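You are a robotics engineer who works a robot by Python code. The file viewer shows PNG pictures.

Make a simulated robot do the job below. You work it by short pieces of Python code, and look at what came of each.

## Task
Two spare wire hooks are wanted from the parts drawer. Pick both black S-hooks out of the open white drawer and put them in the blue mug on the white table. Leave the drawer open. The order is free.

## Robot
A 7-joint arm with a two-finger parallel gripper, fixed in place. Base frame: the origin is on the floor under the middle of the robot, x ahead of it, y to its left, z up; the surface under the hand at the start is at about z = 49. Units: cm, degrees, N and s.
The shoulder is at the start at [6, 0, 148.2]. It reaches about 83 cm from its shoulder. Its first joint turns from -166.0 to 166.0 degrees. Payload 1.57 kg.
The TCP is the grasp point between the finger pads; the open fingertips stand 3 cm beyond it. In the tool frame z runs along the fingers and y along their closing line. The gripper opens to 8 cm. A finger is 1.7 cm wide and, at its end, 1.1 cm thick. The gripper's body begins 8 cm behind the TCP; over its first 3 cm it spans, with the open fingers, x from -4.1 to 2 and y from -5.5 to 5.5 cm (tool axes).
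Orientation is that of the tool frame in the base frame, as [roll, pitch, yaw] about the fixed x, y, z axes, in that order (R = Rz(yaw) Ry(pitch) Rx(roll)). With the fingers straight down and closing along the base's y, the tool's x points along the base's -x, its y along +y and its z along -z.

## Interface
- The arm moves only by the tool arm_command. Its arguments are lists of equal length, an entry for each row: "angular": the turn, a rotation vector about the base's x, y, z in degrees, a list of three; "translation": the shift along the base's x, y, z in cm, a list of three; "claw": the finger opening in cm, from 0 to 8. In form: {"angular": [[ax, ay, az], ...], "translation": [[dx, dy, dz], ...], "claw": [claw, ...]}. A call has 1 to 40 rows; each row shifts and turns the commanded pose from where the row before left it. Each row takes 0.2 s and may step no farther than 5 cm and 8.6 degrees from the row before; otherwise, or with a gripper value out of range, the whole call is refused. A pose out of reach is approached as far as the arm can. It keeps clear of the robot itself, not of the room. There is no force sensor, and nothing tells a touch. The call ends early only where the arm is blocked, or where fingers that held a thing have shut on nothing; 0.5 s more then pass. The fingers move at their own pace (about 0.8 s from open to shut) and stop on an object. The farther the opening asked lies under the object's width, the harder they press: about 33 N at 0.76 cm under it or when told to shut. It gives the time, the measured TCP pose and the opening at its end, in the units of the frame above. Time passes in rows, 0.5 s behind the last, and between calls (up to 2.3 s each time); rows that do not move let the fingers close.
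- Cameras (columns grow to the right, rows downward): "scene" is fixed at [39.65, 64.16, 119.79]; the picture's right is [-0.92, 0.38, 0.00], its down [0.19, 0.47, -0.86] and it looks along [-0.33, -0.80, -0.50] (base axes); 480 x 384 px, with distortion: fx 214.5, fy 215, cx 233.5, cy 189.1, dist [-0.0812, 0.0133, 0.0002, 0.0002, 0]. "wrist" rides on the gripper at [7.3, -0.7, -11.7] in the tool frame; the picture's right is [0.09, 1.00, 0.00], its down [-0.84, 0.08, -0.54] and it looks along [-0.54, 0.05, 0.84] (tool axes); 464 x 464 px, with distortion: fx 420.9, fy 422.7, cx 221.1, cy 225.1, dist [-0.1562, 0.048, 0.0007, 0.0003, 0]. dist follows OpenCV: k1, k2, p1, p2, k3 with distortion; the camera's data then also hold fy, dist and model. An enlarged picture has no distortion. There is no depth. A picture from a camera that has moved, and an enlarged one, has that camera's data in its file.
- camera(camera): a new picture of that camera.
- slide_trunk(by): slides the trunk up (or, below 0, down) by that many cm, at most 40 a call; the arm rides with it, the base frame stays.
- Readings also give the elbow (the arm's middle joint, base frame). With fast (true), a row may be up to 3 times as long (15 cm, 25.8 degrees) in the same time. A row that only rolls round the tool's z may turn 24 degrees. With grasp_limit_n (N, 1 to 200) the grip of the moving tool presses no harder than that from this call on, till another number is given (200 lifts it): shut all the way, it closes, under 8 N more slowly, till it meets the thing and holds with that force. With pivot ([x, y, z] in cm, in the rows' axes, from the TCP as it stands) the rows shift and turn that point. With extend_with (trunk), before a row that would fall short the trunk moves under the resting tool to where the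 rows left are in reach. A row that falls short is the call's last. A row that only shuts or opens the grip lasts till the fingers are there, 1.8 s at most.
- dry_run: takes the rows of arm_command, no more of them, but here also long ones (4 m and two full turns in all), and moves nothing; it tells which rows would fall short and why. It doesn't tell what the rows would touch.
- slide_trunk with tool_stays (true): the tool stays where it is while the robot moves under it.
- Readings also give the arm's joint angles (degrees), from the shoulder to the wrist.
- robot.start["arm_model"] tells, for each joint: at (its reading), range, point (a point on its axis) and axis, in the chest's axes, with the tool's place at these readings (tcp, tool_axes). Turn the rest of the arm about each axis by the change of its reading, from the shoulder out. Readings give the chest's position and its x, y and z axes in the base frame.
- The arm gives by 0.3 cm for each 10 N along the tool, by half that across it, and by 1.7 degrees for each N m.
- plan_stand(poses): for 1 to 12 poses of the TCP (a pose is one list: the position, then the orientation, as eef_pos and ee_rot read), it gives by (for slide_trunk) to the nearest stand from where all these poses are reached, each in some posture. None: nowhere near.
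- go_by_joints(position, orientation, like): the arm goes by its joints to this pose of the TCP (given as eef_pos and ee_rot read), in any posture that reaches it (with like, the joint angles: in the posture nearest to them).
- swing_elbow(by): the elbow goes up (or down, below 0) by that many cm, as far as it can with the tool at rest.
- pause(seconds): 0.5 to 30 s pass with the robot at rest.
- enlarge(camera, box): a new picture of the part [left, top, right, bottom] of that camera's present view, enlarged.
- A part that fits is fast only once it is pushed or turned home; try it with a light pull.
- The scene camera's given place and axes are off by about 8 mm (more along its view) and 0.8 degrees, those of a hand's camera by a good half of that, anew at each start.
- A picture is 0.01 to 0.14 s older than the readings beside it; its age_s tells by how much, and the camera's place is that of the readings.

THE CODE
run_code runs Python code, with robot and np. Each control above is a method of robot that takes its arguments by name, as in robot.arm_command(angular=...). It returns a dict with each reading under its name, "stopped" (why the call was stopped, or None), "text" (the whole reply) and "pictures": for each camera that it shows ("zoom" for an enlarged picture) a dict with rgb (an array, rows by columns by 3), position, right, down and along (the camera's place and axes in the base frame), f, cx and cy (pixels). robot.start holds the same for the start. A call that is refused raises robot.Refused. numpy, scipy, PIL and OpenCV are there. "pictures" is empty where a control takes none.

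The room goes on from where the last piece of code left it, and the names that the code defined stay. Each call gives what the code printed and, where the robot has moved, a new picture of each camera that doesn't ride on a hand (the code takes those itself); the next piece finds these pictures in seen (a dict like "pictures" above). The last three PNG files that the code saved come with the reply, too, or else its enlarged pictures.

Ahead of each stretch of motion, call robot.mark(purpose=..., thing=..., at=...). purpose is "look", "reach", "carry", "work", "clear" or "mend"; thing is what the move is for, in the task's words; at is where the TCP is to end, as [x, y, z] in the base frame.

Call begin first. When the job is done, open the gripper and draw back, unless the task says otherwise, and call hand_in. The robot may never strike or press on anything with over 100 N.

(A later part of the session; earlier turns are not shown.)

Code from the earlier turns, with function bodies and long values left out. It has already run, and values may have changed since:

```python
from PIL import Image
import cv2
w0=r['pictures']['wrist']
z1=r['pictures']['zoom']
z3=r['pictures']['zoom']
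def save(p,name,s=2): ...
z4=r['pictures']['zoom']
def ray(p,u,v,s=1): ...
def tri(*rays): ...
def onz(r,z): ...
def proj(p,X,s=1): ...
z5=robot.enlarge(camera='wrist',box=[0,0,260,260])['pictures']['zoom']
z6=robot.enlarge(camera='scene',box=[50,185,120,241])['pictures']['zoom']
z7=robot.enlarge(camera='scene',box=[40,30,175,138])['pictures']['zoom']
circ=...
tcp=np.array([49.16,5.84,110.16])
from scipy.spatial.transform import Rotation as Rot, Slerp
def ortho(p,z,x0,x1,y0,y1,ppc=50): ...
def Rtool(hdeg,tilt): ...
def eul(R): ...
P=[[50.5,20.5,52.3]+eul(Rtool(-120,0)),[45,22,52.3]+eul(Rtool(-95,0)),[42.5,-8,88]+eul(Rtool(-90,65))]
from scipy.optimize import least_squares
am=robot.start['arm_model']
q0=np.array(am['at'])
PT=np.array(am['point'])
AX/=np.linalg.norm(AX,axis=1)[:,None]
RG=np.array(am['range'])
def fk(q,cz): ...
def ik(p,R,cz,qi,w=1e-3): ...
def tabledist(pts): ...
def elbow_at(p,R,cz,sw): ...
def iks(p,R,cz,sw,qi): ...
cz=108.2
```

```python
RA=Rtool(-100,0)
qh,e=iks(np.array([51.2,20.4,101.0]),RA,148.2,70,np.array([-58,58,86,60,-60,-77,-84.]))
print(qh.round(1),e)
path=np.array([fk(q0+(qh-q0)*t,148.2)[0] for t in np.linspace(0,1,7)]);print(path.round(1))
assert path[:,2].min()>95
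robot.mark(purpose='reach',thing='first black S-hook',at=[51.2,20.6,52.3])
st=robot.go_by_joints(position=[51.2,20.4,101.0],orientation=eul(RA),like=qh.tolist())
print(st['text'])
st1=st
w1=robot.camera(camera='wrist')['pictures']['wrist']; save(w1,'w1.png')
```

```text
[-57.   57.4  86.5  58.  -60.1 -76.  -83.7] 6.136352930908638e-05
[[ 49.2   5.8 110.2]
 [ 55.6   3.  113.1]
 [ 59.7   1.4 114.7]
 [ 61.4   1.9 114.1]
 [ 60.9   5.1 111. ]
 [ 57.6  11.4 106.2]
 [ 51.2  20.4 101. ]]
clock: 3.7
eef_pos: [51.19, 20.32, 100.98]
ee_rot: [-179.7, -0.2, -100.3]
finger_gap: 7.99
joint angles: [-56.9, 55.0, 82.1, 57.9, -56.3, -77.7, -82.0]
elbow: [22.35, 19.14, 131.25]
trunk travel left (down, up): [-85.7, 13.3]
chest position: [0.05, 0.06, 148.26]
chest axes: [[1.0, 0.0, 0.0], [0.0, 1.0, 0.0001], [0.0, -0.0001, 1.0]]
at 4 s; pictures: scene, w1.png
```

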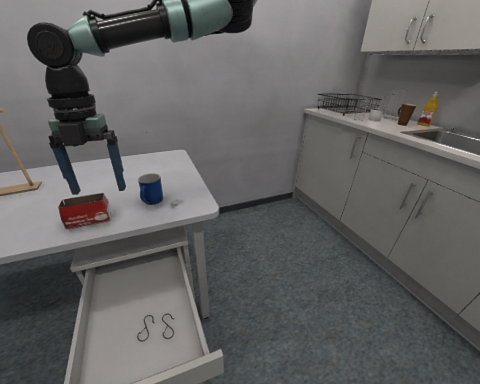

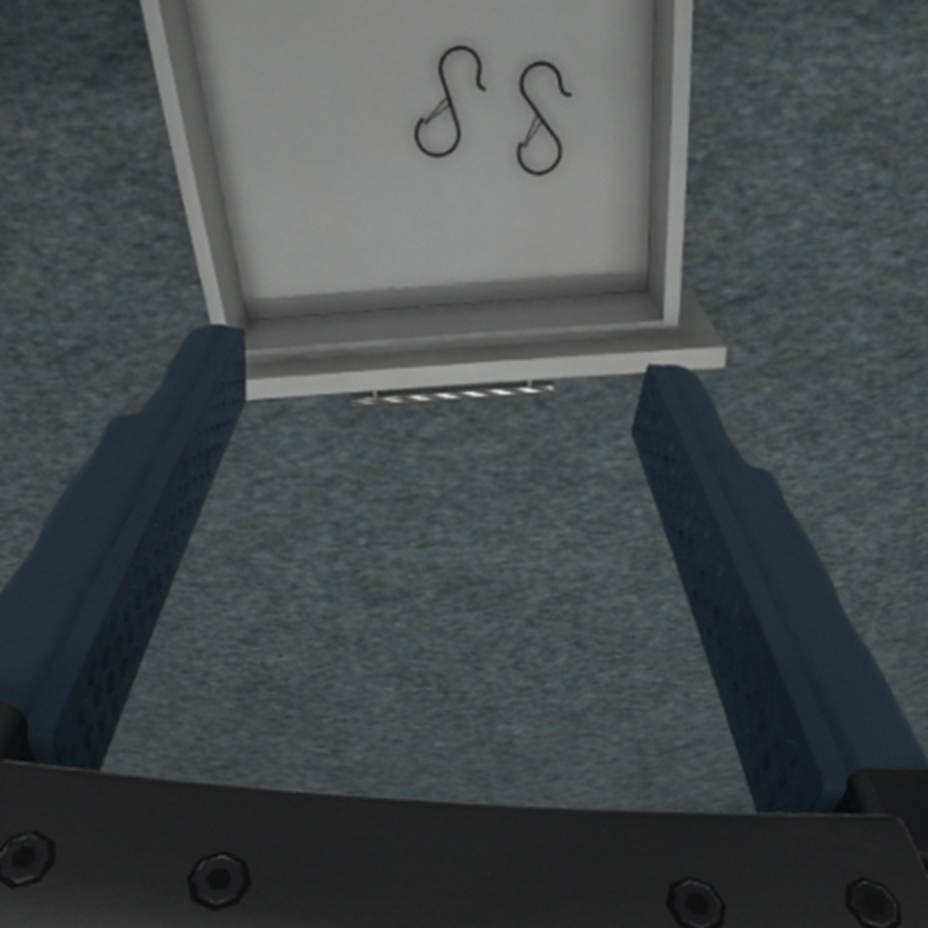

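```python
z8=robot.enlarge(camera='wrist',box=[196,5,296,105])['pictures']['zoom']; save(z8,'z8.png')
z9=robot.enlarge(camera='scene',box=[55,140,145,212])['pictures']['zoom']; save(z9,'z9.png')
def ony(r,y):
    o,d=r; return (o+d*(y-o[1])/d[1]).round(2)
for uv in [(692,195),(668,252),(590,203),(620,143),(212,95),(478,115)]:
    print(uv,ony(ray(z7,*uv,2),5.1)-tcp,ony(ray(z7,*uv,2),7.2)-tcp)
print({k:v for k,v in w1.items() if k!='rgb'})
```

```text
(692, 195) [-10.24  -0.74  13.25] [-10.21   1.36  13.13]
(668, 252) [-9.09 -0.74 11.57] [-9.1   1.36 11.5 ]
(590, 203) [-6.98 -0.74 12.95] [-7.07  1.36 12.83]
(620, 143) [-8.32 -0.74 14.66] [-8.36  1.36 14.48]
(212, 95) [ 2.78 -0.74 15.46] [ 2.34  1.36 15.25]
(478, 115) [-4.29 -0.74 15.25] [-4.48  1.36 15.05]
{'position': array([ 50.49,  13.12, 112.76]), 'right': array([-0.9962,  0.0864, -0.0041]), 'down': array([0.0705, 0.8389, 0.5397]), 'along': array([ 0.05  ,  0.5374, -0.8419]), 'f': 420.9, 'cx': 221.1, 'cy': 225.1, 'fy': 422.7, 'dist': array([-0.1562,  0.048 ,  0.0007,  0.0003,  0.    ]), 'model': 'radial', 'age_s': 0.032}
at 4 s; pictures: z8.png, z9.png
```

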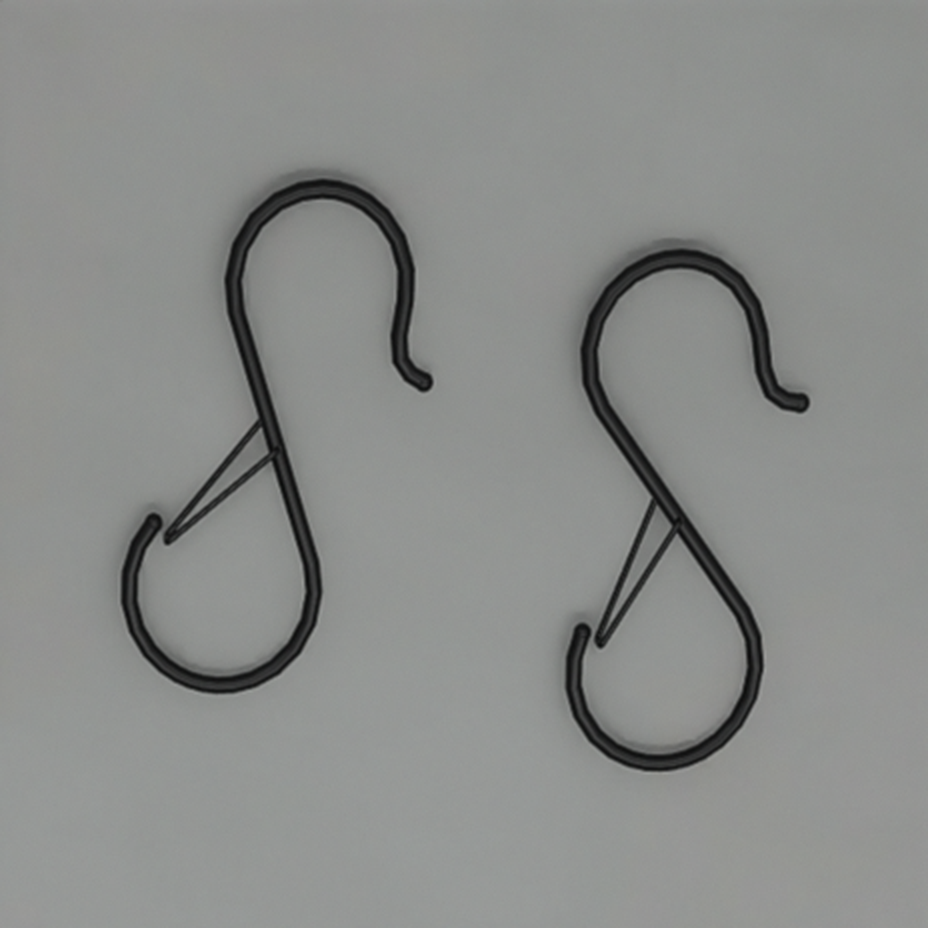

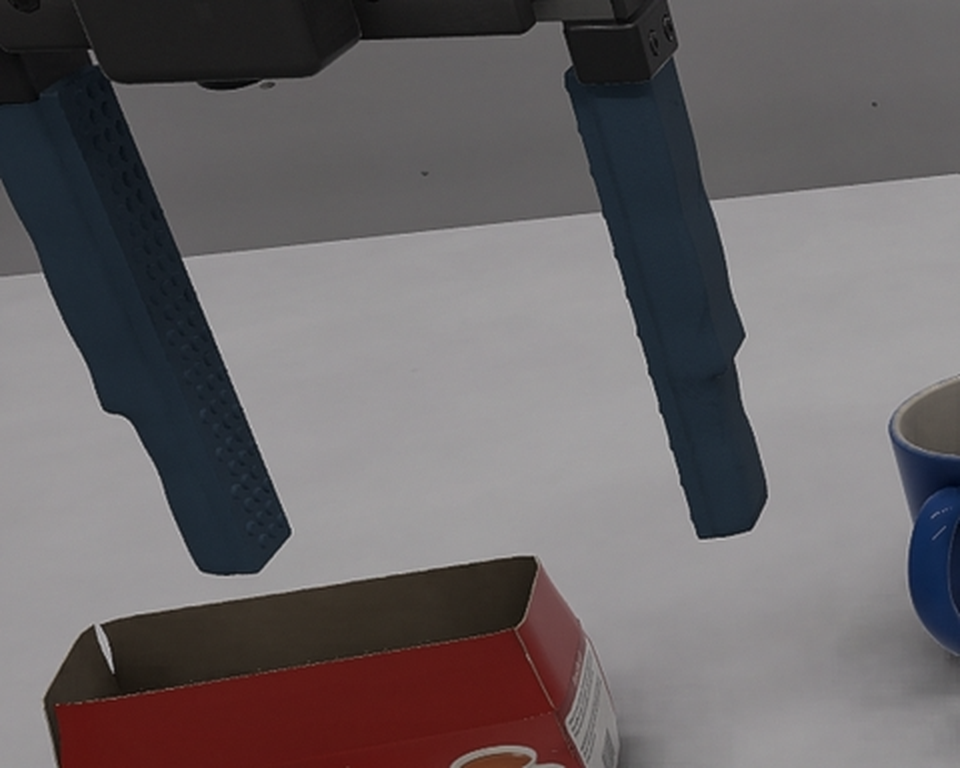

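```python
def pose(st): return np.array(st['eef_pos']),Rot.from_euler('xyz',st['ee_rot'],degrees=True).as_matrix()
def camR(p): return np.stack([p['right'],p['down'],p['along']],1)
p_,R_=pose(robot.start)
print(R_.T@(w0['position']-p_),'\n',R_.T@camR(w0))
p_,R_=pose(st1)
print(R_.T@(w1['position']-p_),'\n',R_.T@camR(w1))
def corr(p,x):
    e=x[:6] if np.allclose(p['position'],[39.65,64.16,119.79]) else x[6:12]
    C=camR(p); q=dict(p); q['position']=np.array(p['position'])+C@e[:3]
    C=C@Rot.from_rotvec(np.radians(e[3:6])).as_matrix(); q['right'],q['down'],q['along']=C.T
    return q
obs={'Ao':[(z3,347,336),(z1,490,334),(z8,425,382)],
'Ag':[(z3,383,600),(z1,341,440),(z8,153,520)],
'Ar':[(z3,361,482),(z1,408,382),(z8,277,452)],
'Bg':[(z3,592,218),(z1,578,427),(z8,582,630)],
'Br':[(z3,529,112),(z1,622,356),(z8,679,523)],
'Bo':[(z1,681,288),(z8,801,402)],
'b1':[(z5,497,534),(z6,721,216)],'b2':[(z5,331,517),(z6,748,126)],'b3':[(z5,555,438),(z6,828,471)],'b4':[(z5,531,482),(z6,773,318)]}
# finger-tip corners: (picture,u,v,state,sx,sy,outer)
fobs=[(w1,244,329,st1,1,-1,0),(w1,246,399,st1,-1,-1,0),(w1,648,365,st1,1,1,0),(w1,632,429,st1,-1,1,0),
(z9,291,533,st1,1,-1,0),(z9,260,573,st1,-1,-1,0),(z9,698,539,st1,-1,1,0),(z7,552,672,robot.start,1,-1,0)]
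def BA(obs,fobs,show=True):
    names=list(obs); X0=np.array([tri(*[ray(p,u,v,2) for p,u,v in obs[n]])[0] for n in names])
    def res(x,det=False):
        r=[x[:3]/[.6,.6,1.],x[3:6]/.6,x[6:9]/.35,x[9:12]/.35,[(x[12]-.8)/.08]];D=[]
        X=x[13:].reshape(-1,3)
        for n,P in zip(names,X):
            for p,u,v in obs[n]:
                e=proj(corr(p,x),P,2)[0]-[u,v]; r.append(e/np.hypot(1.5,2*p['f']*0.0012)); D.append((n,e.round(1).tolist()))
        for p,u,v,s,sx,sy,o in fobs:
            a,R=pose(s); P=a+R@[sx*x[12],sy*(s['finger_gap']/2+o),3]
            e=proj(corr(p,x),P,2)[0]-[u,v]; r.append(e/np.hypot(1.5,2*p['f']*0.05/np.linalg.norm(P-p['position']))); D.append(('f',e.round(1).tolist()))
        return D if det else np.concatenate(r)
    s=least_squares(res,np.r_[np.zeros(12),.8,X0.ravel()]); sd=np.sqrt(np.diag(np.linalg.inv(s.jac.T@s.jac)))
    if show:
        print('scene',s.x[:6].round(2),'wrist',s.x[6:12].round(2),sd[6:12].round(2),'hw',s.x[12].round(2),'cost',round(s.cost,1))
        for i,n in enumerate(names): print(n,s.x[13+3*i:16+3*i].round(2),sd[13+3*i:16+3*i].round(2))
        print(res(s.x,True))
    return s.x
cx=BA(obs,fobs)
print('table edge',onz(ray(corr(z5,cx),810,0,2),75.5),onz(ray(corr(z5,cx),729,927,2),75.5))
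```

```text
[  7.35        -0.56043697 -11.70903969] 
 [[ 0.0903     -0.8375     -0.539     ]
 [ 0.99599866  0.07505531  0.05036757]
 [-0.00163835 -0.54133182  0.84081337]]
[  7.25020978  -0.66019573 -11.75146798] 
 [[ 9.31002205e-02 -8.36097705e-01 -5.40615434e-01]
 [ 9.95604308e-01  7.77910295e-02  5.12917197e-02]
 [-7.87951573e-04 -5.43036586e-01  8.39760967e-01]]
scene [-0.62  0.17  0.01  0.58  0.4  -1.18] wrist [-0.1  -0.45 -0.42  0.17  0.14 -0.32] [0.06 0.04 0.12 0.08 0.16 0.17] hw 0.78 cost 9.7
Ao [48.68 22.23 50.6 ] [0.07 0.07 0.48]
Ag [53.21 23.94 50.81] [0.09 0.09 0.48]
Ar [51.14 23.02 50.95] [0.08 0.08 0.48]
Bg [46.28 26.24 50.73] [0.07 0.09 0.47]
Br [44.69 24.64 50.82] [0.06 0.08 0.47]
Bo [42.65 23.02 50.56] [0.07 0.08 0.48]
b1 [57.09 -2.11 83.55] [0.1  0.11 0.21]
b2 [57.04 -6.92 83.49] [0.12 0.15 0.25]
b3 [56.6  -1.55 75.76] [0.11 0.13 0.28]
b4 [56.54 -1.59 80.63] [0.1  0.12 0.23]
[('Ao', [0.3, -0.7]), ('Ao', [-0.4, 0.0]), ('Ao', [-0.2, -0.2]), ('Ag', [-0.9, -1.1]), ('Ag', [-1.2, 0.1]), ('Ag', [1.0, 0.7]), ('Ar', [1.0, 0.1]), ('Ar', [0.5, -0.1]), ('Ar', [-0.9, -0.7]), ('Bg', [-0.8, -0.4]), ('Bg', [-0.5, 0.1]), ('Bg', [0.5, 0.7]), ('Br', [1.2, 0.1]), ('Br', [0.8, -0.2]), ('Br', [-1.6, -0.9]), ('Bo', [-0.3, 0.1]), ('Bo', [0.4, -0.1]), ('b1', [-0.0, 0.8]), ('b1', [1.4, 0.3]), ('b2', [-0.0, 0.3]), ('b2', [0.6, 0.1]), ('b3', [0.1, -1.1]), ('b3', [-1.8, -0.2]), ('b4', [-0.2, 2.4]), ('b4', [4.2, 0.6]), ('f', [0.0, -1.7]), ('f', [-0.3, -1.5]), ('f', [0.5, -1.0]), ('f', [-0.2, 1.9]), ('f', [1.7, 0.1]), ('f', [-0.9, -0.6]), ('f', [0.2, 0.7]), ('f', [-2.6, -0.4])]
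table edge [43.06  5.74 75.5 ] [77.02  5.8  75.5 ]
at 4 s; pictures: none, as the robot has not moved
```

```python
robot.mark(purpose='reach',thing='first black S-hook',at=[50.3,20.5,53.0])
st2=robot.slide_trunk(by=-40); print(st2['text'])
w2=robot.camera(camera='wrist')['pictures']['wrist']; save(w2,'w2.png')
uv=proj(corr(w2,cx),[[54.5,18.5,50.3],[54.5,28,50.3],[42,19.5,50.3],[42,29,50.3]]);print(uv)
z10=robot.enlarge(camera='wrist',box=[100,70,400,370])['pictures']['zoom']; save(z10,'z10.png')
```

```text
clock: 9.4
eef_pos: [51.22, 20.39, 61.1]
ee_rot: [-179.8, -0.1, -99.9]
finger_gap: 7.99
joint angles: [-57.0, 55.5, 82.8, 58.3, -56.9, -77.7, -82.7]
elbow: [22.4, 19.35, 91.73]
trunk travel left (down, up): [-45.7, 53.3]
chest position: [-0.15, 0.0, 108.19]
chest axes: [[1.0, 0.0, 0.0001], [0.0, 1.0, 0.0], [-0.0001, 0.0, 1.0]]
[[161.23993151  98.18460458]
 [182.36019514 242.07351267]
 [388.26240706 102.11098388]
 [370.68428095 242.96808122]]
at 9 s; pictures: scene, w2.png, z10.png
```

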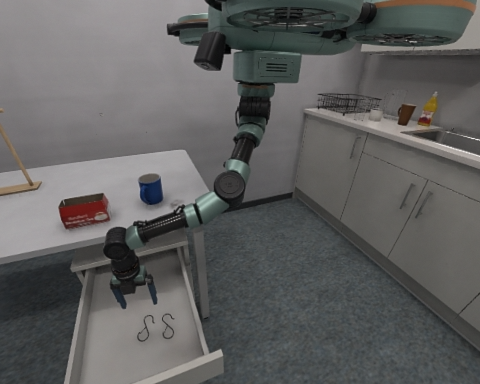

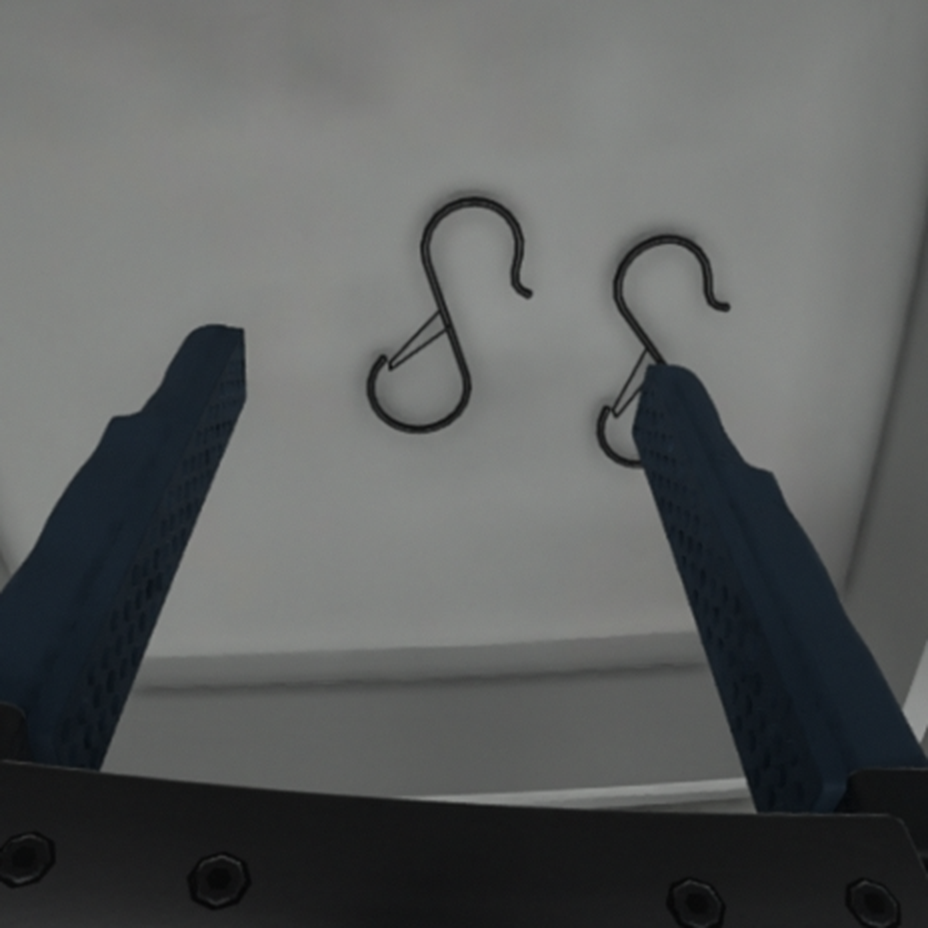

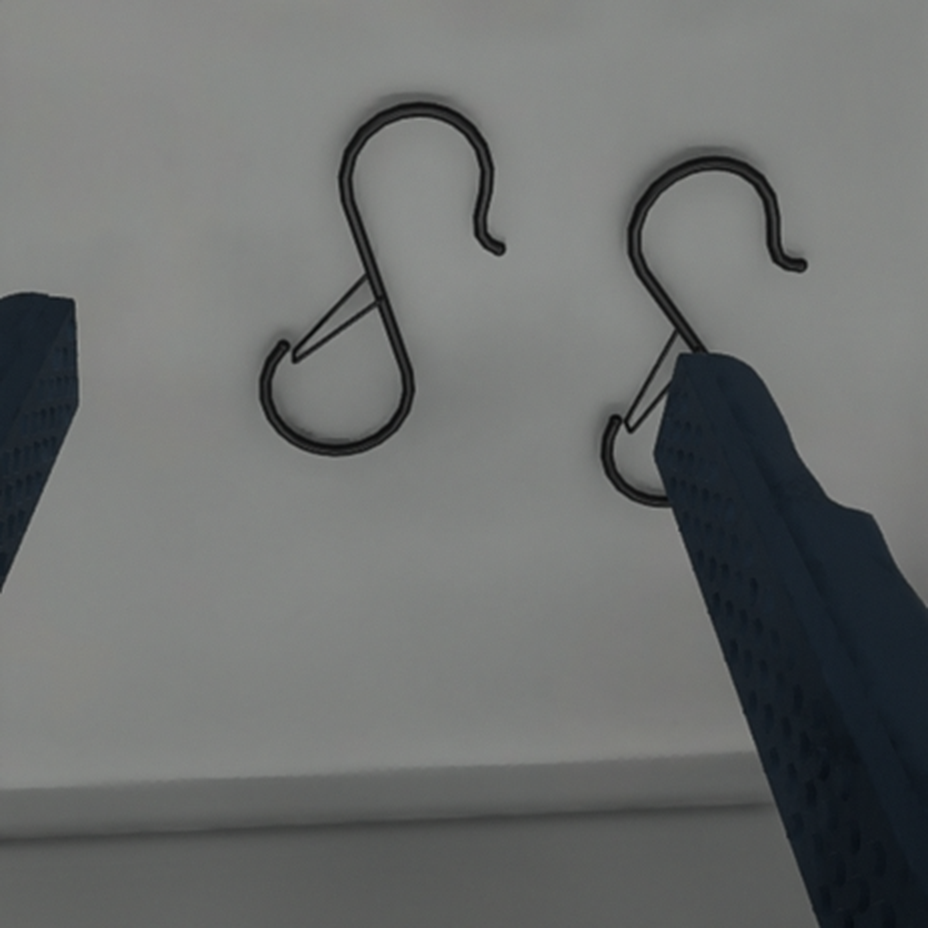

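```python
obs['Ao'].append((z10,499,248));obs['Ag'].append((z10,284,346));obs['Ar'].append((z10,381,299));obs['Bg'].append((z10,615,420));obs['Bo'].append((z10,801,265))
fobs+= [(z10,75,299,st2,1,-1,0),(z10,78,404,st2,-1,-1,0),(z10,679,353,st2,1,1,0),(z10,654,453,st2,-1,1,0)]
cx=BA(obs,fobs)
zf=cx[15]
Image.fromarray(ortho(corr(z10,cx),zf,40,58,15,33)).save('o2.png')
z11=robot.enlarge(camera='scene',box=[100,275,190,347])['pictures']['zoom']; save(z11,'z11.png')
```

```text
scene [-0.15 -0.63 -0.61 -0.3   0.34 -1.46] wrist [ 0.07 -0.37 -0.49  0.29 -0.26 -0.28] [0.04 0.03 0.08 0.05 0.11 0.15] hw 0.79 cost 23.0
Ao [48.88 22.39 48.77] [0.04 0.06 0.16]
Ag [53.54 24.15 49.03] [0.04 0.07 0.15]
Ar [51.4  23.19 49.13] [0.04 0.07 0.16]
Bg [46.43 26.52 48.99] [0.05 0.07 0.14]
Br [44.76 24.88 49.1 ] [0.06 0.06 0.2 ]
Bo [42.67 23.22 48.8 ] [0.06 0.06 0.16]
b1 [57.33 -2.37 82.89] [0.09 0.09 0.14]
b2 [57.31 -7.32 82.73] [0.1  0.11 0.17]
b3 [56.88 -1.87 74.83] [0.09 0.1  0.17]
b4 [56.79 -1.86 79.88] [0.09 0.09 0.15]
[('Ao', [0.1, 1.1]), ('Ao', [-0.3, 0.8]), ('Ao', [-2.4, -1.9]), ('Ao', [1.1, 0.3]), ('Ag', [0.4, 1.5]), ('Ag', [-0.8, 0.0]), ('Ag', [-0.4, -0.1]), ('Ag', [0.8, -0.2]), ('Ar', [0.8, 1.3]), ('Ar', [1.3, 0.4]), ('Ar', [-2.0, -3.1]), ('Ar', [0.3, 0.5]), ('Bg', [0.6, 1.5]), ('Bg', [-1.6, 1.0]), ('Bg', [-1.5, -0.6]), ('Bg', [1.6, -0.4]), ('Br', [2.7, -0.1]), ('Br', [0.7, -0.1]), ('Br', [-1.9, -2.3]), ('Bo', [-0.8, 1.1]), ('Bo', [-1.4, -1.3]), ('Bo', [0.8, 0.1]), ('b1', [-0.0, 0.6]), ('b1', [1.1, 0.2]), ('b2', [-0.0, 0.1]), ('b2', [0.3, 0.0]), ('b3', [0.0, -0.7]), ('b3', [-1.1, -0.1]), ('b4', [-0.2, 2.5]), ('b4', [4.3, 0.6]), ('f', [-1.8, -3.6]), ('f', [-1.8, -3.1]), ('f', [-2.7, -3.6]), ('f', [-3.1, -0.1]), ('f', [4.5, -0.9]), ('f', [2.4, -0.8]), ('f', [-3.8, 1.7]), ('f', [-5.0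, -1.8]), ('f', [1.7, 3.0]), ('f', [2.6, 3.0]), ('f', [0.5, 2.0]), ('f', [0.2, 2.3])]
at 9 s; pictures: o2.png, z11.png
```

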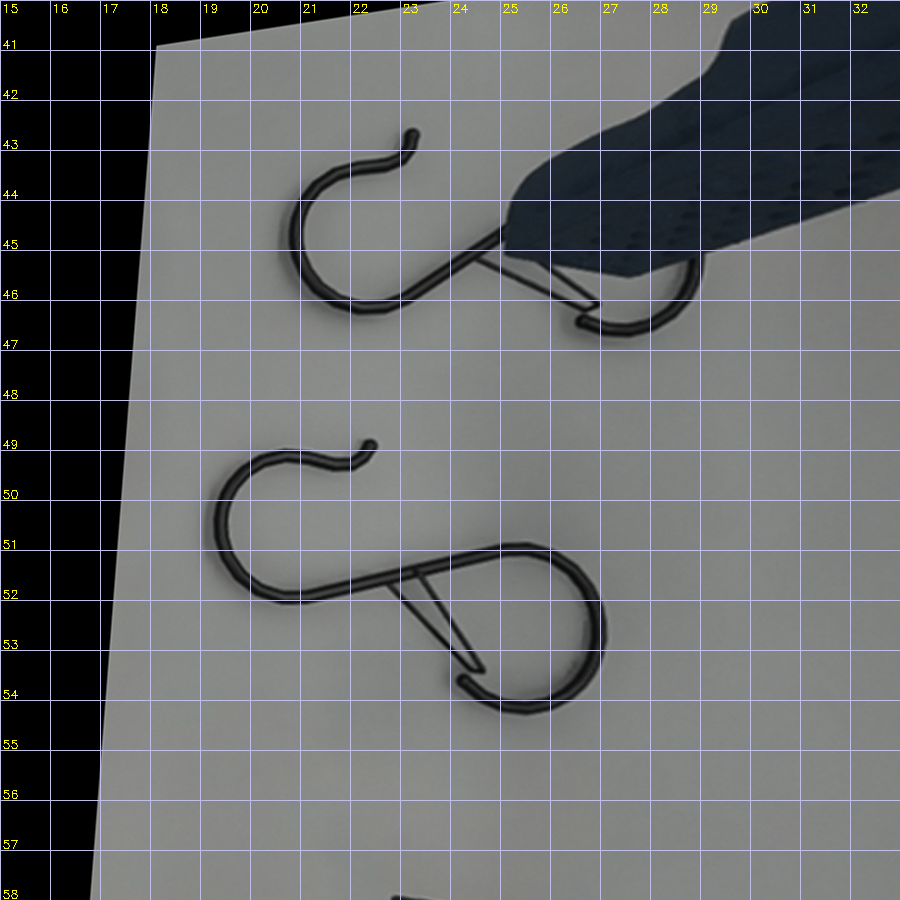

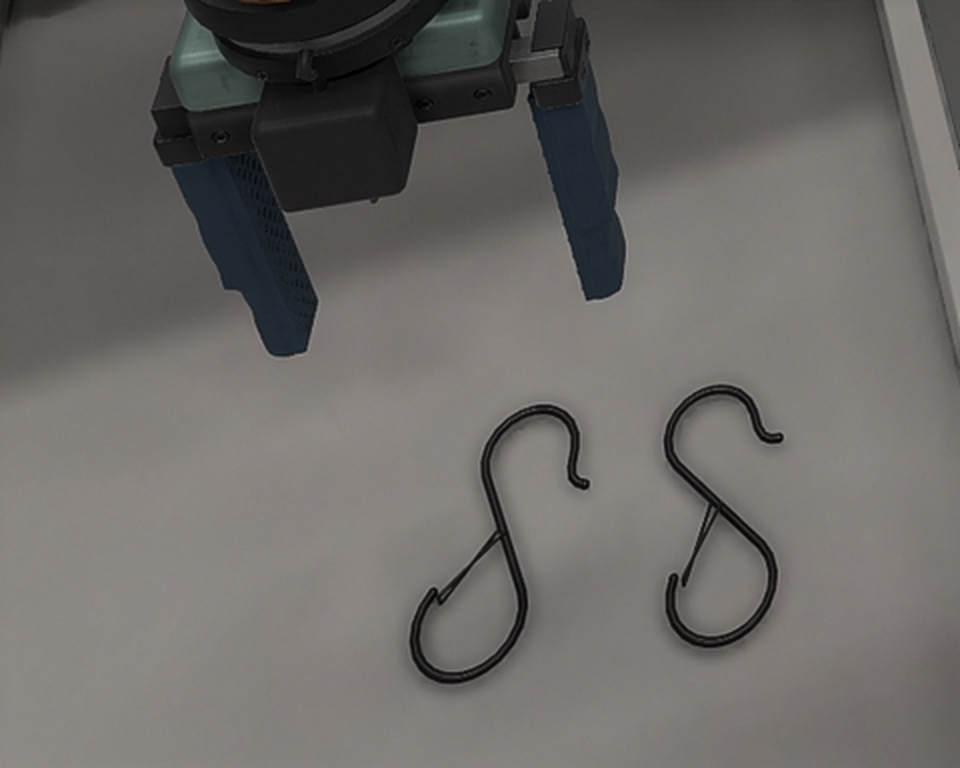

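```python
cmd_p=np.array([51.2,20.4,61.0]); cmd_R=RA
def ease(n):
    t=np.arange(1,n+1)/n; return t*t*(3-2*t)
def rows(Ps,Rs):
    T=[];A=[];p=cmd_p;R=cmd_R
    for p2,R2 in zip(Ps,Rs):
        T.append((np.array(p2)-p).tolist());A.append((R2*R.inv()).as_rotvec(degrees=True).tolist());p=np.array(p2);R=R2
    return T,A
def run(Ps,Rs,C,dry=False,**kw):
    global cmd_p,cmd_R
    T,A=rows(Ps,Rs);C=[float(c) for c in C]
    if dry:
        print('max step',np.linalg.norm(T,axis=1).max().round(2),np.linalg.norm(A,axis=1).max().round(2))
        return robot.dry_run(angular=A,translation=T,claw=C)
    s=robot.arm_command(angular=A,translation=T,claw=C,**kw)
    cmd_p=np.array(Ps[-1],float);cmd_R=Rs[-1]
    print('stopped',s['stopped'],'cmd',cmd_p.round(2),eul(cmd_R));print(s['text'])
    return s
def line(p,R,n):
    e=ease(n);sl=Slerp([0,1],Rot.concatenate([cmd_R,R]))
    return [cmd_p+(np.array(p)-cmd_p)*t for t in e],[sl(t) for t in e]
print(run(*line([50.5,20.75,51.3],RA,6),[4.4]*6,dry=True)['text'])
robot.mark(purpose='reach',thing='first black S-hook',at=[50.5,20.75,51.7])
st3=run(*line([50.5,20.75,53.0],RA,6),[7,6,5,4.4,4.4,4.4])
w3=robot.camera(camera='wrist')['pictures']['wrist']
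z12=robot.enlarge(camera='wrist',box=[110,110,330,330])['pictures']['zoom']; save(z12,'z12.png')
z13=robot.enlarge(camera='scene',box=[112,285,192,349])['pictures']['zoom']; save(z13,'z13.png')
```

```text
max step 2.34 0.0
every row is in reach
stopped None cmd [50.5  20.75 53.  ] [-180.0, 0.0, -100.0]
clock: 10.9
eef_pos: [50.43, 20.73, 53.07]
ee_rot: [-179.7, -0.3, -99.8]
finger_gap: 4.44
joint angles: [-46.2, 51.0, 79.0, 35.6, -57.8, -64.8, -73.0]
elbow: [24.39, 14.69, 89.78]
joints allow a turn about the tool's z of: [240.0, -100.0]
trunk travel left (down, up): [-45.7, 53.3]
chest position: [-0.15, 0.0, 108.19]
chest axes: [[1.0, 0.0, 0.0], [0.0, 1.0, 0.0], [0.0, 0.0, 1.0]]
at 11 s; pictures: scene, z12.png, z13.png
```

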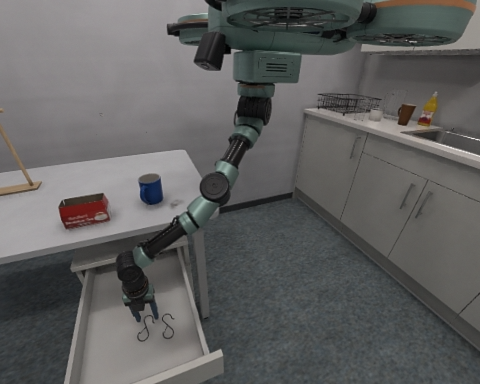

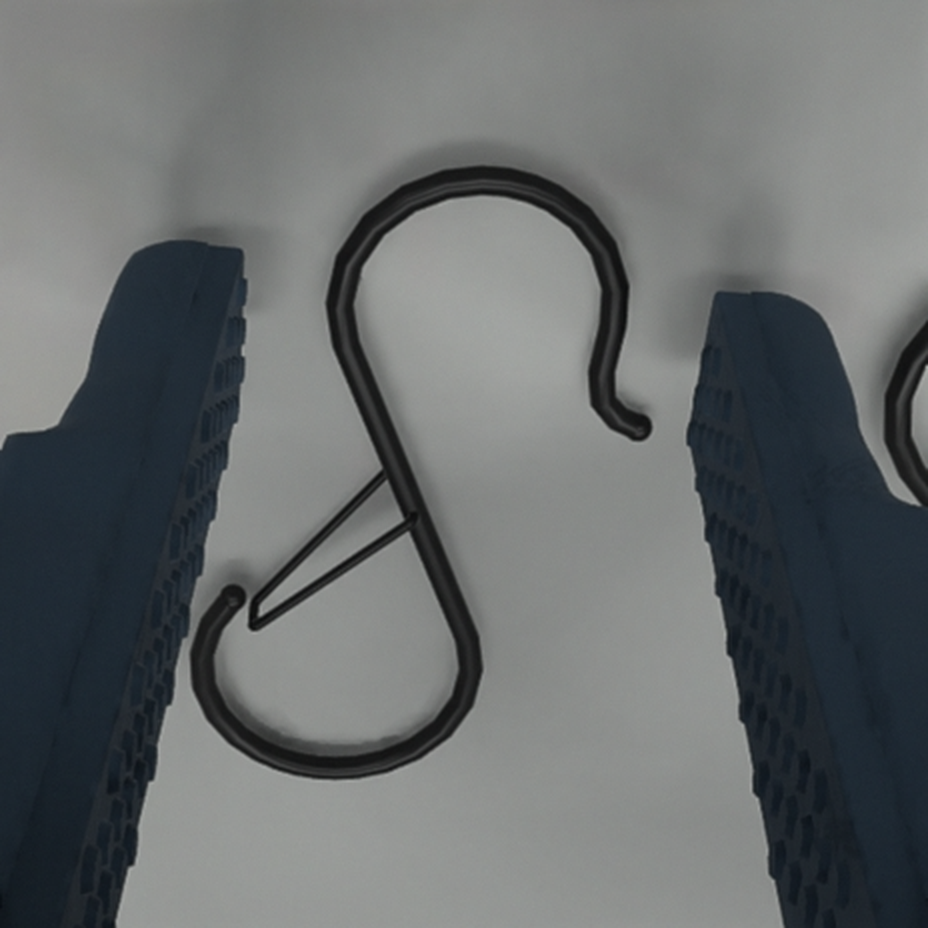

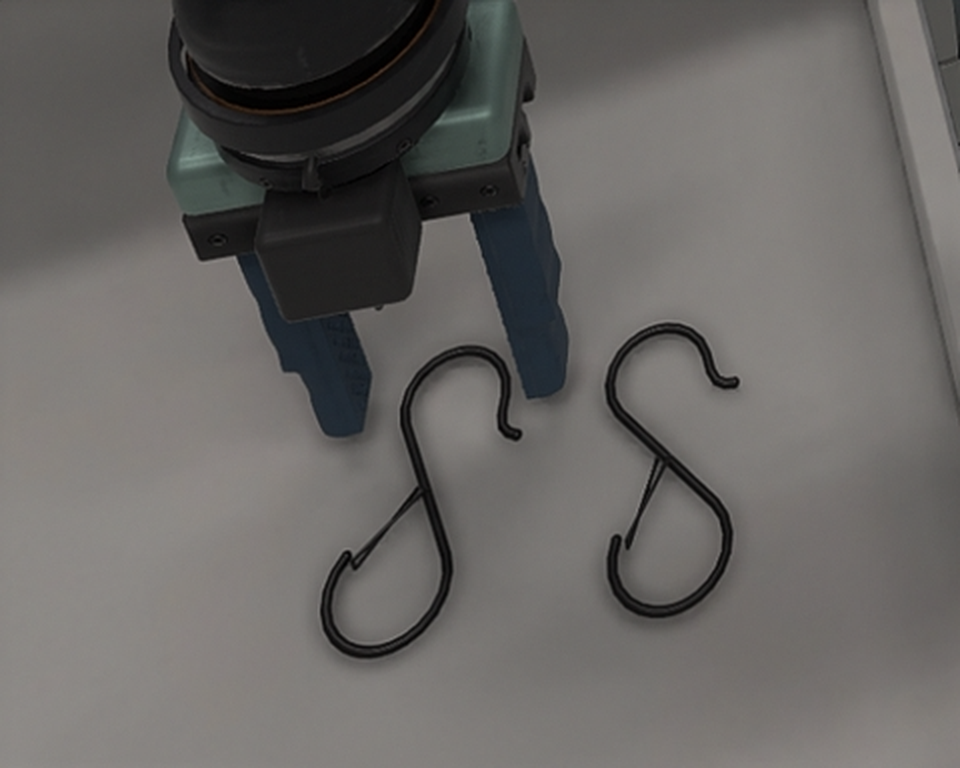

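```python
obs['Ao']+=[(z12,639,427),(z13,517,434)];obs['Ag']+=[(z12,232,597),(z13,346,556)];obs['Ar']+=[(z12,414,519)]
fobs+= [(z12,243,249,st3,1,-1,0),(z12,716,292,st3,1,1,0),(z12,687,437,st3,-1,1,0),(z13,371,375,st3,1,-1,0),(z13,362,431,st3,-1,-1,0),(z13,526,399,st3,-1,1,0),
 (z11,318,298,st2,1,-1,0),(z11,306,351,st2,-1,-1,0),(z11,587,300,st2,-1,1,0)]
cx=BA(obs,fobs)
a,b=corr(z12,cx),corr(z13,cx)
print('tip L',tri(ray(a,243,249,2),ray(b,371,375,2)))
print('tip R',tri(ray(a,687,437,2),ray(b,526,399,2)))
print('Ao',tri(ray(a,639,427,2),ray(b,517,434,2)))
print('Ag',tri(ray(a,232,597,2),ray(b,346,556,2)))
zf=cx[15]
im=ortho(a,zf,46,56,17,28,80)
p_,R_=pose(st3)
for sy in (1,-1):
    pts=np.array([p_+R_@[sx*.85,sy*(2.2+o),3] for sx,o in [(1,0),(1,1.1),(-1,1.1),(-1,0)]])
    cv2.polylines(im,[np.int32(np.c_[(pts[:,1]-17)*80,(pts[:,0]-46)*80])],True,(255,0,0),2)
Image.fromarray(im).save('o3.png')
```

```text
scene [-0.39 -0.42 -0.53 -0.08  0.5  -1.38] wrist [ 0.09 -0.37 -0.48  0.33 -0.29 -0.22] [0.03 0.02 0.07 0.05 0.09 0.13] hw 0.8 cost 42.0
Ao [48.85 22.3  49.14] [0.02 0.03 0.07]
Ag [53.46 24.05 49.33] [0.03 0.04 0.06]
Ar [51.32 23.09 49.44] [0.03 0.04 0.08]
Bg [46.42 26.41 49.2 ] [0.04 0.05 0.1 ]
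Br [44.74 24.8  49.44] [0.05 0.05 0.15]
Bo [42.71 23.13 49.02] [0.05 0.05 0.11]
b1 [57.23 -2.33 83.03] [0.08 0.09 0.13]
b2 [57.19 -7.25 82.89] [0.09 0.1  0.15]
b3 [56.76 -1.82 75.02] [0.08 0.1  0.15]
b4 [56.68 -1.82 80.04] [0.08 0.09 0.14]
[('Ao', [-1.6, 2.1]), ('Ao', [-1.5, 0.4]), ('Ao', [-1.3, -2.7]), ('Ao', [3.4, 3.1]), ('Ao', [-0.8, -1.9]), ('Ao', [-1.7, 0.5]), ('Ag', [-1.2, 0.7]), ('Ag', [-1.1, 0.6]), ('Ag', [2.0, -1.1]), ('Ag', [2.4, 2.4]), ('Ag', [-1.8, -1.5]), ('Ag', [0.2, -0.6]), ('Ar', [-0.9, 0.5]), ('Ar', [1.1, 0.6]), ('Ar', [0.5, -4.3]), ('Ar', [2.7, 2.8]), ('Ar', [-2.3, -1.2]), ('Bg', [-3.2, 2.7]), ('Bg', [-2.4, 2.9]), ('Bg', [-1.7, -2.6]), ('Bg', [2.9, 0.7]), ('Br', [1.8, 0.5]), ('Br', [0.1, 0.1]), ('Br', [-0.1, -1.8]), ('Bo', [-2.4, 2.9]), ('Bo', [-3.2, -3.5]), ('Bo', [2.0, 0.4]), ('b1', [-0.0, 0.4]), ('b1', [0.6, 0.1]), ('b2', [0.0, -0.1]), ('b2', [-0.3, -0.0]), ('b3', [0.1, -1.0]), ('b3', [-1.7, -0.2]), ('b4', [-0.1, 2.2]), ('b4', [3.8, 0.5]), ('f', [-2.9, -3.5]), ('f', [-2.7, -1.9]), ('f', [-3.4, -4.0]), ('f', [-3.8, 0.6]), ('f', [4.3, -1.4]), ('f', [1.7, -0.9]), ('f', [-2.1, 1.2]), ('f', [-4.7, -1.9]), ('f', [0.0, 3.1]), ('f', [1.2, 4.7]), ('f', [-0.5, 1.4]), ('f', [-1.0, 3.3]), ('f', [5.8, -0.1]), ('f', [0.0, -3.1]), ('f', [2.2, -4.7]), ('f', [3.6, -1.2]), ('f', [3.7, -1.5]), ('f', [-0.8, -1.0]), ('f', [0.5, 2.4]), ('f', [0.8, -0.2]), ('f', [-5.4, 0.6])]
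tip L (array([52.57, 19.55, 50.08]), [0.02, 0.02])
tip R (array([48.39, 21.92, 50.06]), [0.02, 0.02])
Ao (array([48.81, 22.31, 49.15]), [0.02, 0.02])
Ag (array([53.45, 24.07, 49.34]), [0.01, 0.01])
at 11 s; pictures: o3.png
```

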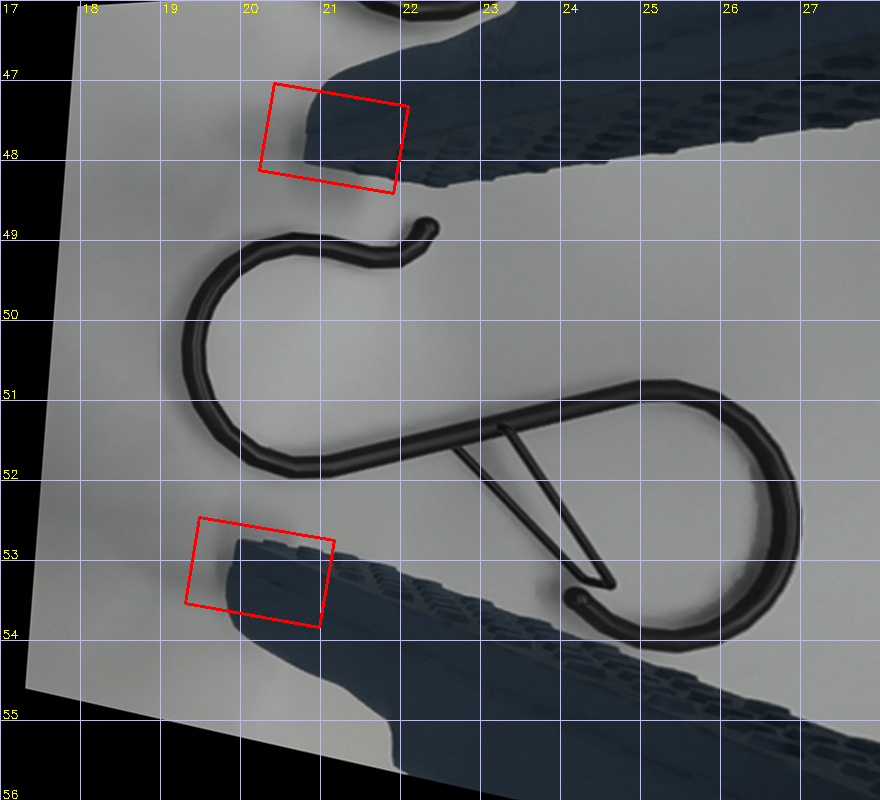

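```python
robot.mark(purpose='reach',thing='first black S-hook',at=[50.5,20.7,51.95])
Ps,Rs=line([50.5,20.7,51.95],RA,3)
Ps+= [Ps[-1]]*2; Rs+=[RA]*2
st4=run(Ps,Rs,[4.4,4.4,4.4,4.4,0],grasp_limit_n=20)
z14=robot.enlarge(camera='wrist',box=[110,110,330,330])['pictures']['zoom']; save(z14,'z14.png')
z15=robot.enlarge(camera='scene',box=[112,285,192,349])['pictures']['zoom']; save(z15,'z15.png')
```

```text
stopped None cmd [50.5  20.7  51.95] [-180.0, 0.0, -100.0]
clock: 12.9
eef_pos: [50.68, 20.69, 52.04]
ee_rot: [-180.0, 0.2, -99.7]
finger_gap: 3.01
joint angles: [-42.1, 51.1, 77.3, 29.1, -59.0, -62.1, -70.5]
elbow: [25.41, 13.79, 89.89]
joints allow a turn about the tool's z of: [240.0, -100.0]
trunk travel left (down, up): [-45.7, 53.3]
chest position: [-0.17, -0.01, 108.19]
chest axes: [[1.0, 0.0, 0.0003], [0.0, 1.0, 0.0001], [-0.0003, -0.0001, 1.0]]
at 13 s; pictures: scene, z14.png, z15.png
```

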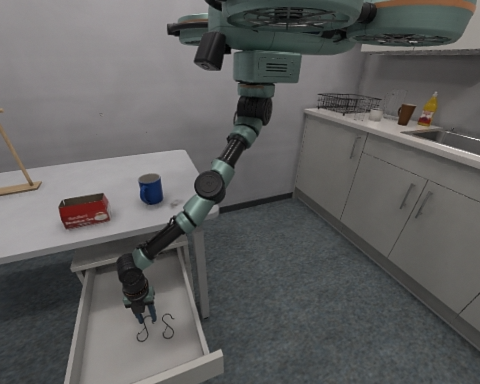

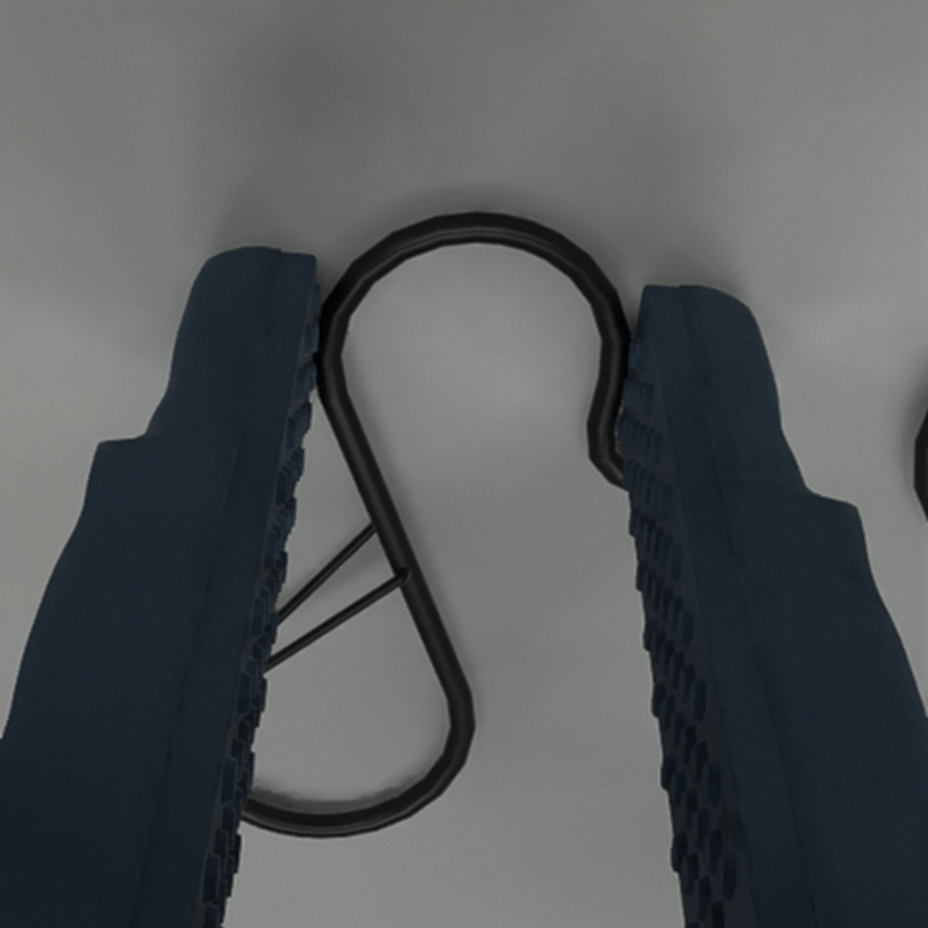

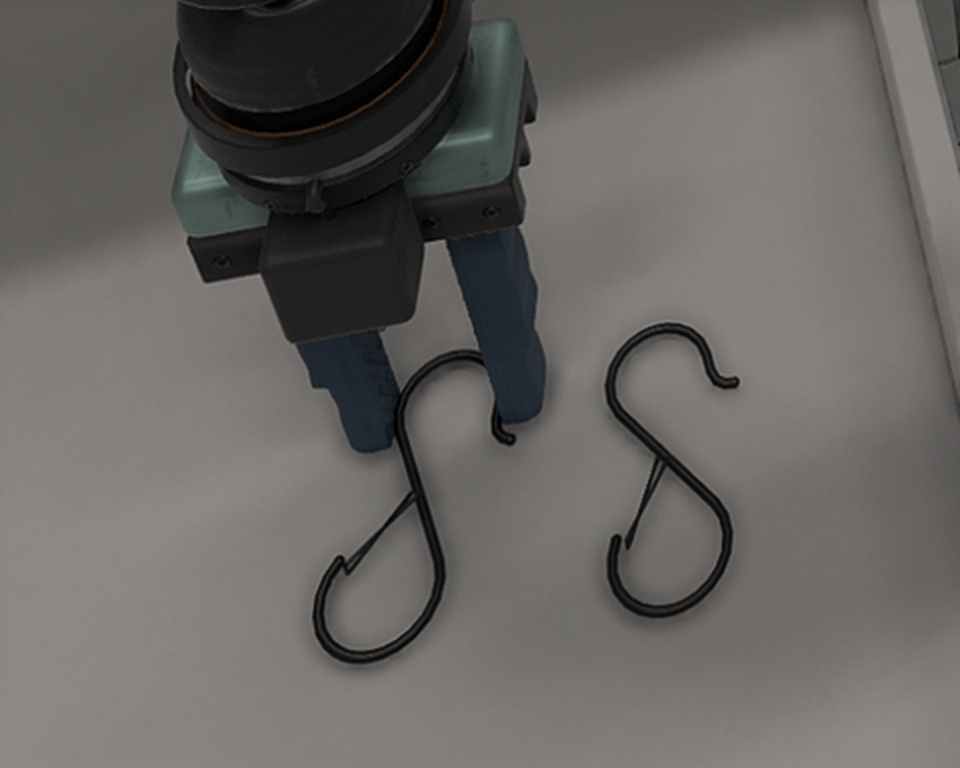

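```python
rim4=[(223,243),(260,197),(320,172),(390,163),(460,173),(496,205),(470,241),(410,268),(340,279),(260,271)]
rim5=[(13,0),(50,38),(100,69),(165,82),(230,66),(265,32),(283,0)]
for zt in (83,83.4,83.8,84.2):
    print(zt,circ(np.array([onz(ray(corr(z4,cx),u,v,2),zt) for u,v in rim4])),circ(np.array([onz(ray(corr(z5,cx),u,v,2),zt) for u,v in rim5])))
def swiv(q,cz=108.2):
    pts=fk(np.array(q),cz)[2];S,E,W=pts[1],pts[3],pts[5];u=(W-S)/np.linalg.norm(W-S)
    dn=np.array([0,0,-1.])+u*u[2];dn/=np.linalg.norm(dn);lf=np.cross(u,dn)
    return round(np.degrees(np.arctan2((E-S)@lf,(E-S)@dn)),1)
print([swiv(s['joint angles']) for s in (st2,st3,st4)])
q=np.array(st2['joint angles'])
for p in np.linspace(st2['eef_pos'],st4['eef_pos'],12): q,e=ik(p+[.15,0,0],RA,108.2,q,1e-2)
print('min-norm predicted',q.round(1),swiv(q))
# hook in tool frame
p_,R_=pose(st4); a=corr(z14,cx)
L=np.array([onz(ray(a,u,v,2),49.3) for u,v in [(250,810),(320,826),(400,810),(445,772),(463,725)]])
c,r_=circ(L); print(c,r_); gA=R_.T@(np.r_[c,49.3]-p_); print('gated loop centre in tool',gA)
L=np.array([onz(ray(a,u,v,2),49.2) for u,v in [(329,355),(355,280),(470,227),(580,262),(615,345)]])
c,r_=circ(L); print(c,r_); oA=R_.T@(np.r_[c,49.2]-p_); print('open loop centre in tool',oA)
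```

```text
83 (array([ 41.86, -13.12]), np.float64(4.08)) (array([ 42.06, -10.72]), np.float64(3.94))
83.4 (array([ 41.84, -12.3 ]), np.float64(4.04)) (array([ 42.05, -10.56]), np.float64(3.9))
83.8 (array([ 41.82, -11.47]), np.float64(3.99)) (array([ 42.03, -10.39]), np.float64(3.87))
84.2 (array([ 41.8 , -10.64]), np.float64(3.95)) (array([ 42.02, -10.23]), np.float64(3.83))
[np.float64(65.9), np.float64(66.3), np.float64(66.8)]
min-norm predicted [-41.   51.9  78.7  27.3 -61.5 -61.4 -69.8] 69.0
[52.61 25.03] 1.58
gated loop centre in tool [-4.59354513 -1.17116379  2.75605126]
[50.58 20.74] 1.38
open loop centre in tool [-0.02252259  0.10699482  2.84009592]
at 13 s; pictures: none, as the robot has not moved
```

```python
from scipy.interpolate import BSpline
MUG=np.array([41.95,-10.2,84.4])
RM=Rtool(-72,68)
def relpose(R,o,g,h=1.3):
    M=R.as_matrix(); p=MUG-M@((o+g)/2); p[2]=MUG[2]+h-(M@[0,0,3])[2]; return p
pM=relpose(RM,oA,gA); pMh=pM+[0,0,6.5]; print(pM, 'hook bottom at release',(pM+RM.as_matrix()@gA)[2]-1.6)
def bez(C,n):
    C=np.array(C,float);k=3;m=len(C);t=np.r_[[0]*k,np.linspace(0,1,m-k+1),[1]*k]
    D=BSpline(t,C,k)(np.linspace(0,1,600));s=np.r_[0,np.cumsum(np.linalg.norm(np.diff(D,axis=0),axis=1))];s/=s[-1]
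    v=np.minimum(1,np.minimum((np.arange(n)+.5)/4,(n-np.arange(n)-.5)/4));e=np.cumsum(v)/v.sum()
    return [np.array([np.interp(x,s,D[:,i]) for i in range(3)]) for x in e],e
def sm(e,a,b):
    t=np.clip((e-a)/(b-a),0,1);return .5*t+.5*t*t*(3-2*t)
def boxpts(x,y,z): return np.array([[a,b,c] for a in np.linspace(*x,3) for b in np.linspace(*y,3) for c in np.linspace(*z,4)])
HAND=np.concatenate([boxpts((6.5,11),(-3,2),(-15,-11)),boxpts((-1,1),(-3.3,3.3),(-8,3)),boxpts((-4.1,2),(-5.5,5.5),(-11,-8)),boxpts((-4.5,4.5),(-4.5,4.5),(-27,-11))])
HOOK=boxpts((-6.3,1.5),(-2.9,2),(2.6,3))
def bd(P,lo,hi): return np.linalg.norm(np.maximum(np.maximum(np.array(lo)-P,P-np.array(hi)),0),axis=1).min().round(1)
def check(Ps,Rs,q,hook=True):
    q=np.array(q);sw=swiv(q);q2=q.copy()
    for p,R in zip(Ps,Rs):
        q,e=ik(p,R,108.2,q,1e-2);q2,e2=iks(p,R,108.2,sw,q2)
        H=p+R.apply(np.r_[HAND,HOOK] if hook else HAND)
        print(p.round(1),'table',bd(H,[23,-55,72],[140,6,75.2]),'box',bd(H,[56,-8,75],[70,-1,83.3]),'mug',bd(H,[38,-14.2,75],[46,-3,84.5]),'| q',q.round(0),swiv(q),'arm',tabledist(fk(q,108.2)[2]).round(1),tabledist(fk(q2,108.2)[2]).round(1))
Ps,e=bez([cmd_p,cmd_p+[0,0,12],[48,21,84],[44,10,pMh[2]+2],pMh],20)
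sl=Slerp([0,1],Rot.concatenate([cmd_R,RM]));Rs=[sl(t) for t in sm(e,.12,.95)]
check(Ps,Rs,st4['joint angles'])
print(run(Ps+[pM],Rs+[RM],[0]*21,dry=True)['text'])
```

```text
[40.90944348 -8.71935791 86.82381978] hook bottom at release 79.93232392867685
[50.5 20.7 52.4] table 5.7 box 13.6 mug 15.2 | q [-44.  51.  78.  32. -58. -64. -72.] 66.5 arm 13.2 13.2
[50.5 20.7 53.9] table 4.5 box 12.8 mug 14.5 | q [-48.  51.  80.  40. -56. -67. -75.] 65.6 arm 13.9 13.9
[50.4 20.7 56.4] table 3.4 box 11.9 mug 13.6 | q [-53.  52.  81.  49. -55. -72. -78.] 64.6 arm 14.2 14.2
[50.3 20.7 59.8] table 3.4 box 11.4 mug 13.1 | q [-58.  53.  82.  58. -54. -77. -81.] 63.5 arm 14.2 14.2
[50.1 20.6 63.8] table 4.0 box 11.9 mug 13.7 | q [-62.  55.  80.  65. -58. -83. -83.] 61.8 arm 15.3 15.3
[49.7 20.5 67.7] table 6.8 box 12.7 mug 14.3 | q [-65.  56.  77.  70. -62. -88. -84.] 59.9 arm 17.3 17.3
[49.3 20.2 71.6] table 11.2 box 13.7 mug 15.1 | q [-67.  58.  73.  73. -67. -93. -85.] 57.7 arm 19.9 19.9
[48.8 19.7 75.5] table 11.2 box 15.8 mug 16.5 | q [-69.  59.  70.  76. -73. -97. -88.] 55.3 arm 22.7 22.7
[48.1 18.9 79.3] table 10.5 box 18.0 mug 18.8 | q [ -70.   59.   66.   79.  -79. -101.  -91.] 52.6 arm 25.1 25.3
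[47.4 17.7 83. ] table 10.6 box 17.0 mug 17.9 | q [ -72.   59.   62.   82.  -85. -104.  -96.] 49.7 arm 25.6 27.5
[46.5 16.  86.5] table 11.6 box 15.7 mug 15.8 | q [ -73.   58.   58.   86.  -91. -106. -102.] 46.6 arm 25.6 29.1
[45.6 13.5 89.4] table 12.4 box 14.6 mug 13.6 | q [ -74.   56.   56.   91.  -96. -105. -110.] 43.4 arm 25.1 29.8
[44.7 10.3 91.5] table 11.1 box 13.8 mug 11.3 | q [ -76.   53.   54.   98. -100. -103. -118.] 40.3 arm 24.0 29.3
[43.8  6.7 92.8] table 10.7 box 12.9 mug 9.1 | q [ -77.   48.   54.  105. -102. -100. -125.] 37.1 arm 22.4 28.1
[43.   2.9 93.5] table 11.3 box 11.9 mug 6.3 | q [ -77.   43.   55.  112. -102.  -96. -130.] 33.9 arm 20.2 26.4
[42.3 -1.  93.7] table 11.5 box 11.4 mug 2.7 | q [ -78.   37.   57.  119.  -99.  -92. -135.] 30.5 arm 17.7 24.7
[41.7 -4.4 93.7] table 11.5 box 12.0 mug 2.2 | q [ -79.   31.   60.  124.  -96.  -90. -138.] 27.3 arm 15.3 23.4
[41.2 -6.8 93.5] table 11.3 box 12.3 mug 2.0 | q [ -78.   29.   62.  127.  -93.  -88. -141.] 25.6 arm 13.8 22.8
[41.  -8.2 93.4] table 11.2 box 12.5 mug 1.9 | q [ -78.   27.   64.  129.  -91.  -88. -142.] 24.8 arm 13.0 22.7
[40.9 -8.7 93.3] table 11.2 box 12.6 mug 1.9 | q [ -78.   27.   64.  129.  -90.  -87. -142.] 24.6 arm 12.8 22.6
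max step 6.5 6.85
every row is in reach
at 13 s; pictures: scene
```

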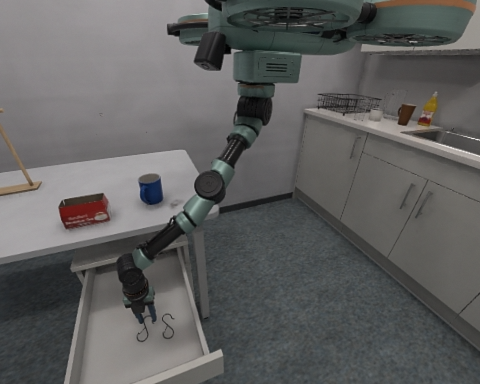

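```python
robot.mark(purpose='carry',thing='first black S-hook to the blue mug',at=pM.round(2).tolist())
st5=run(Ps,Rs,[0]*len(Ps))
w5=robot.camera(camera='wrist')['pictures']['wrist']; save(w5,'w5.png')
z16=robot.enlarge(camera='scene',box=[95,130,205,218])['pictures']['zoom']; save(z16,'z16.png')
print(swiv(st5['joint angles']))
```

```text
stopped None cmd [40.91 -8.72 93.32] [-180.0, -68.0, -72.0]
clock: 17.1
eef_pos: [41.23, -8.79, 93.34]
ee_rot: [179.9, -67.8, -72.1]
finger_gap: 3.0
joint angles: [-80.3, 32.0, 69.1, 128.5, -92.3, -82.3, -142.3]
elbow: [11.37, 16.11, 83.34]
joints allow a turn about the tool's z of: [310.0, -30.0]
trunk travel left (down, up): [-45.7, 53.3]
chest position: [-0.15, 0.0, 108.16]
chest axes: [[1.0, 0.0, 0.0], [0.0, 1.0, 0.0], [0.0, 0.0, 1.0]]
30.3
at 17 s; pictures: scene, w5.png, z16.png
```

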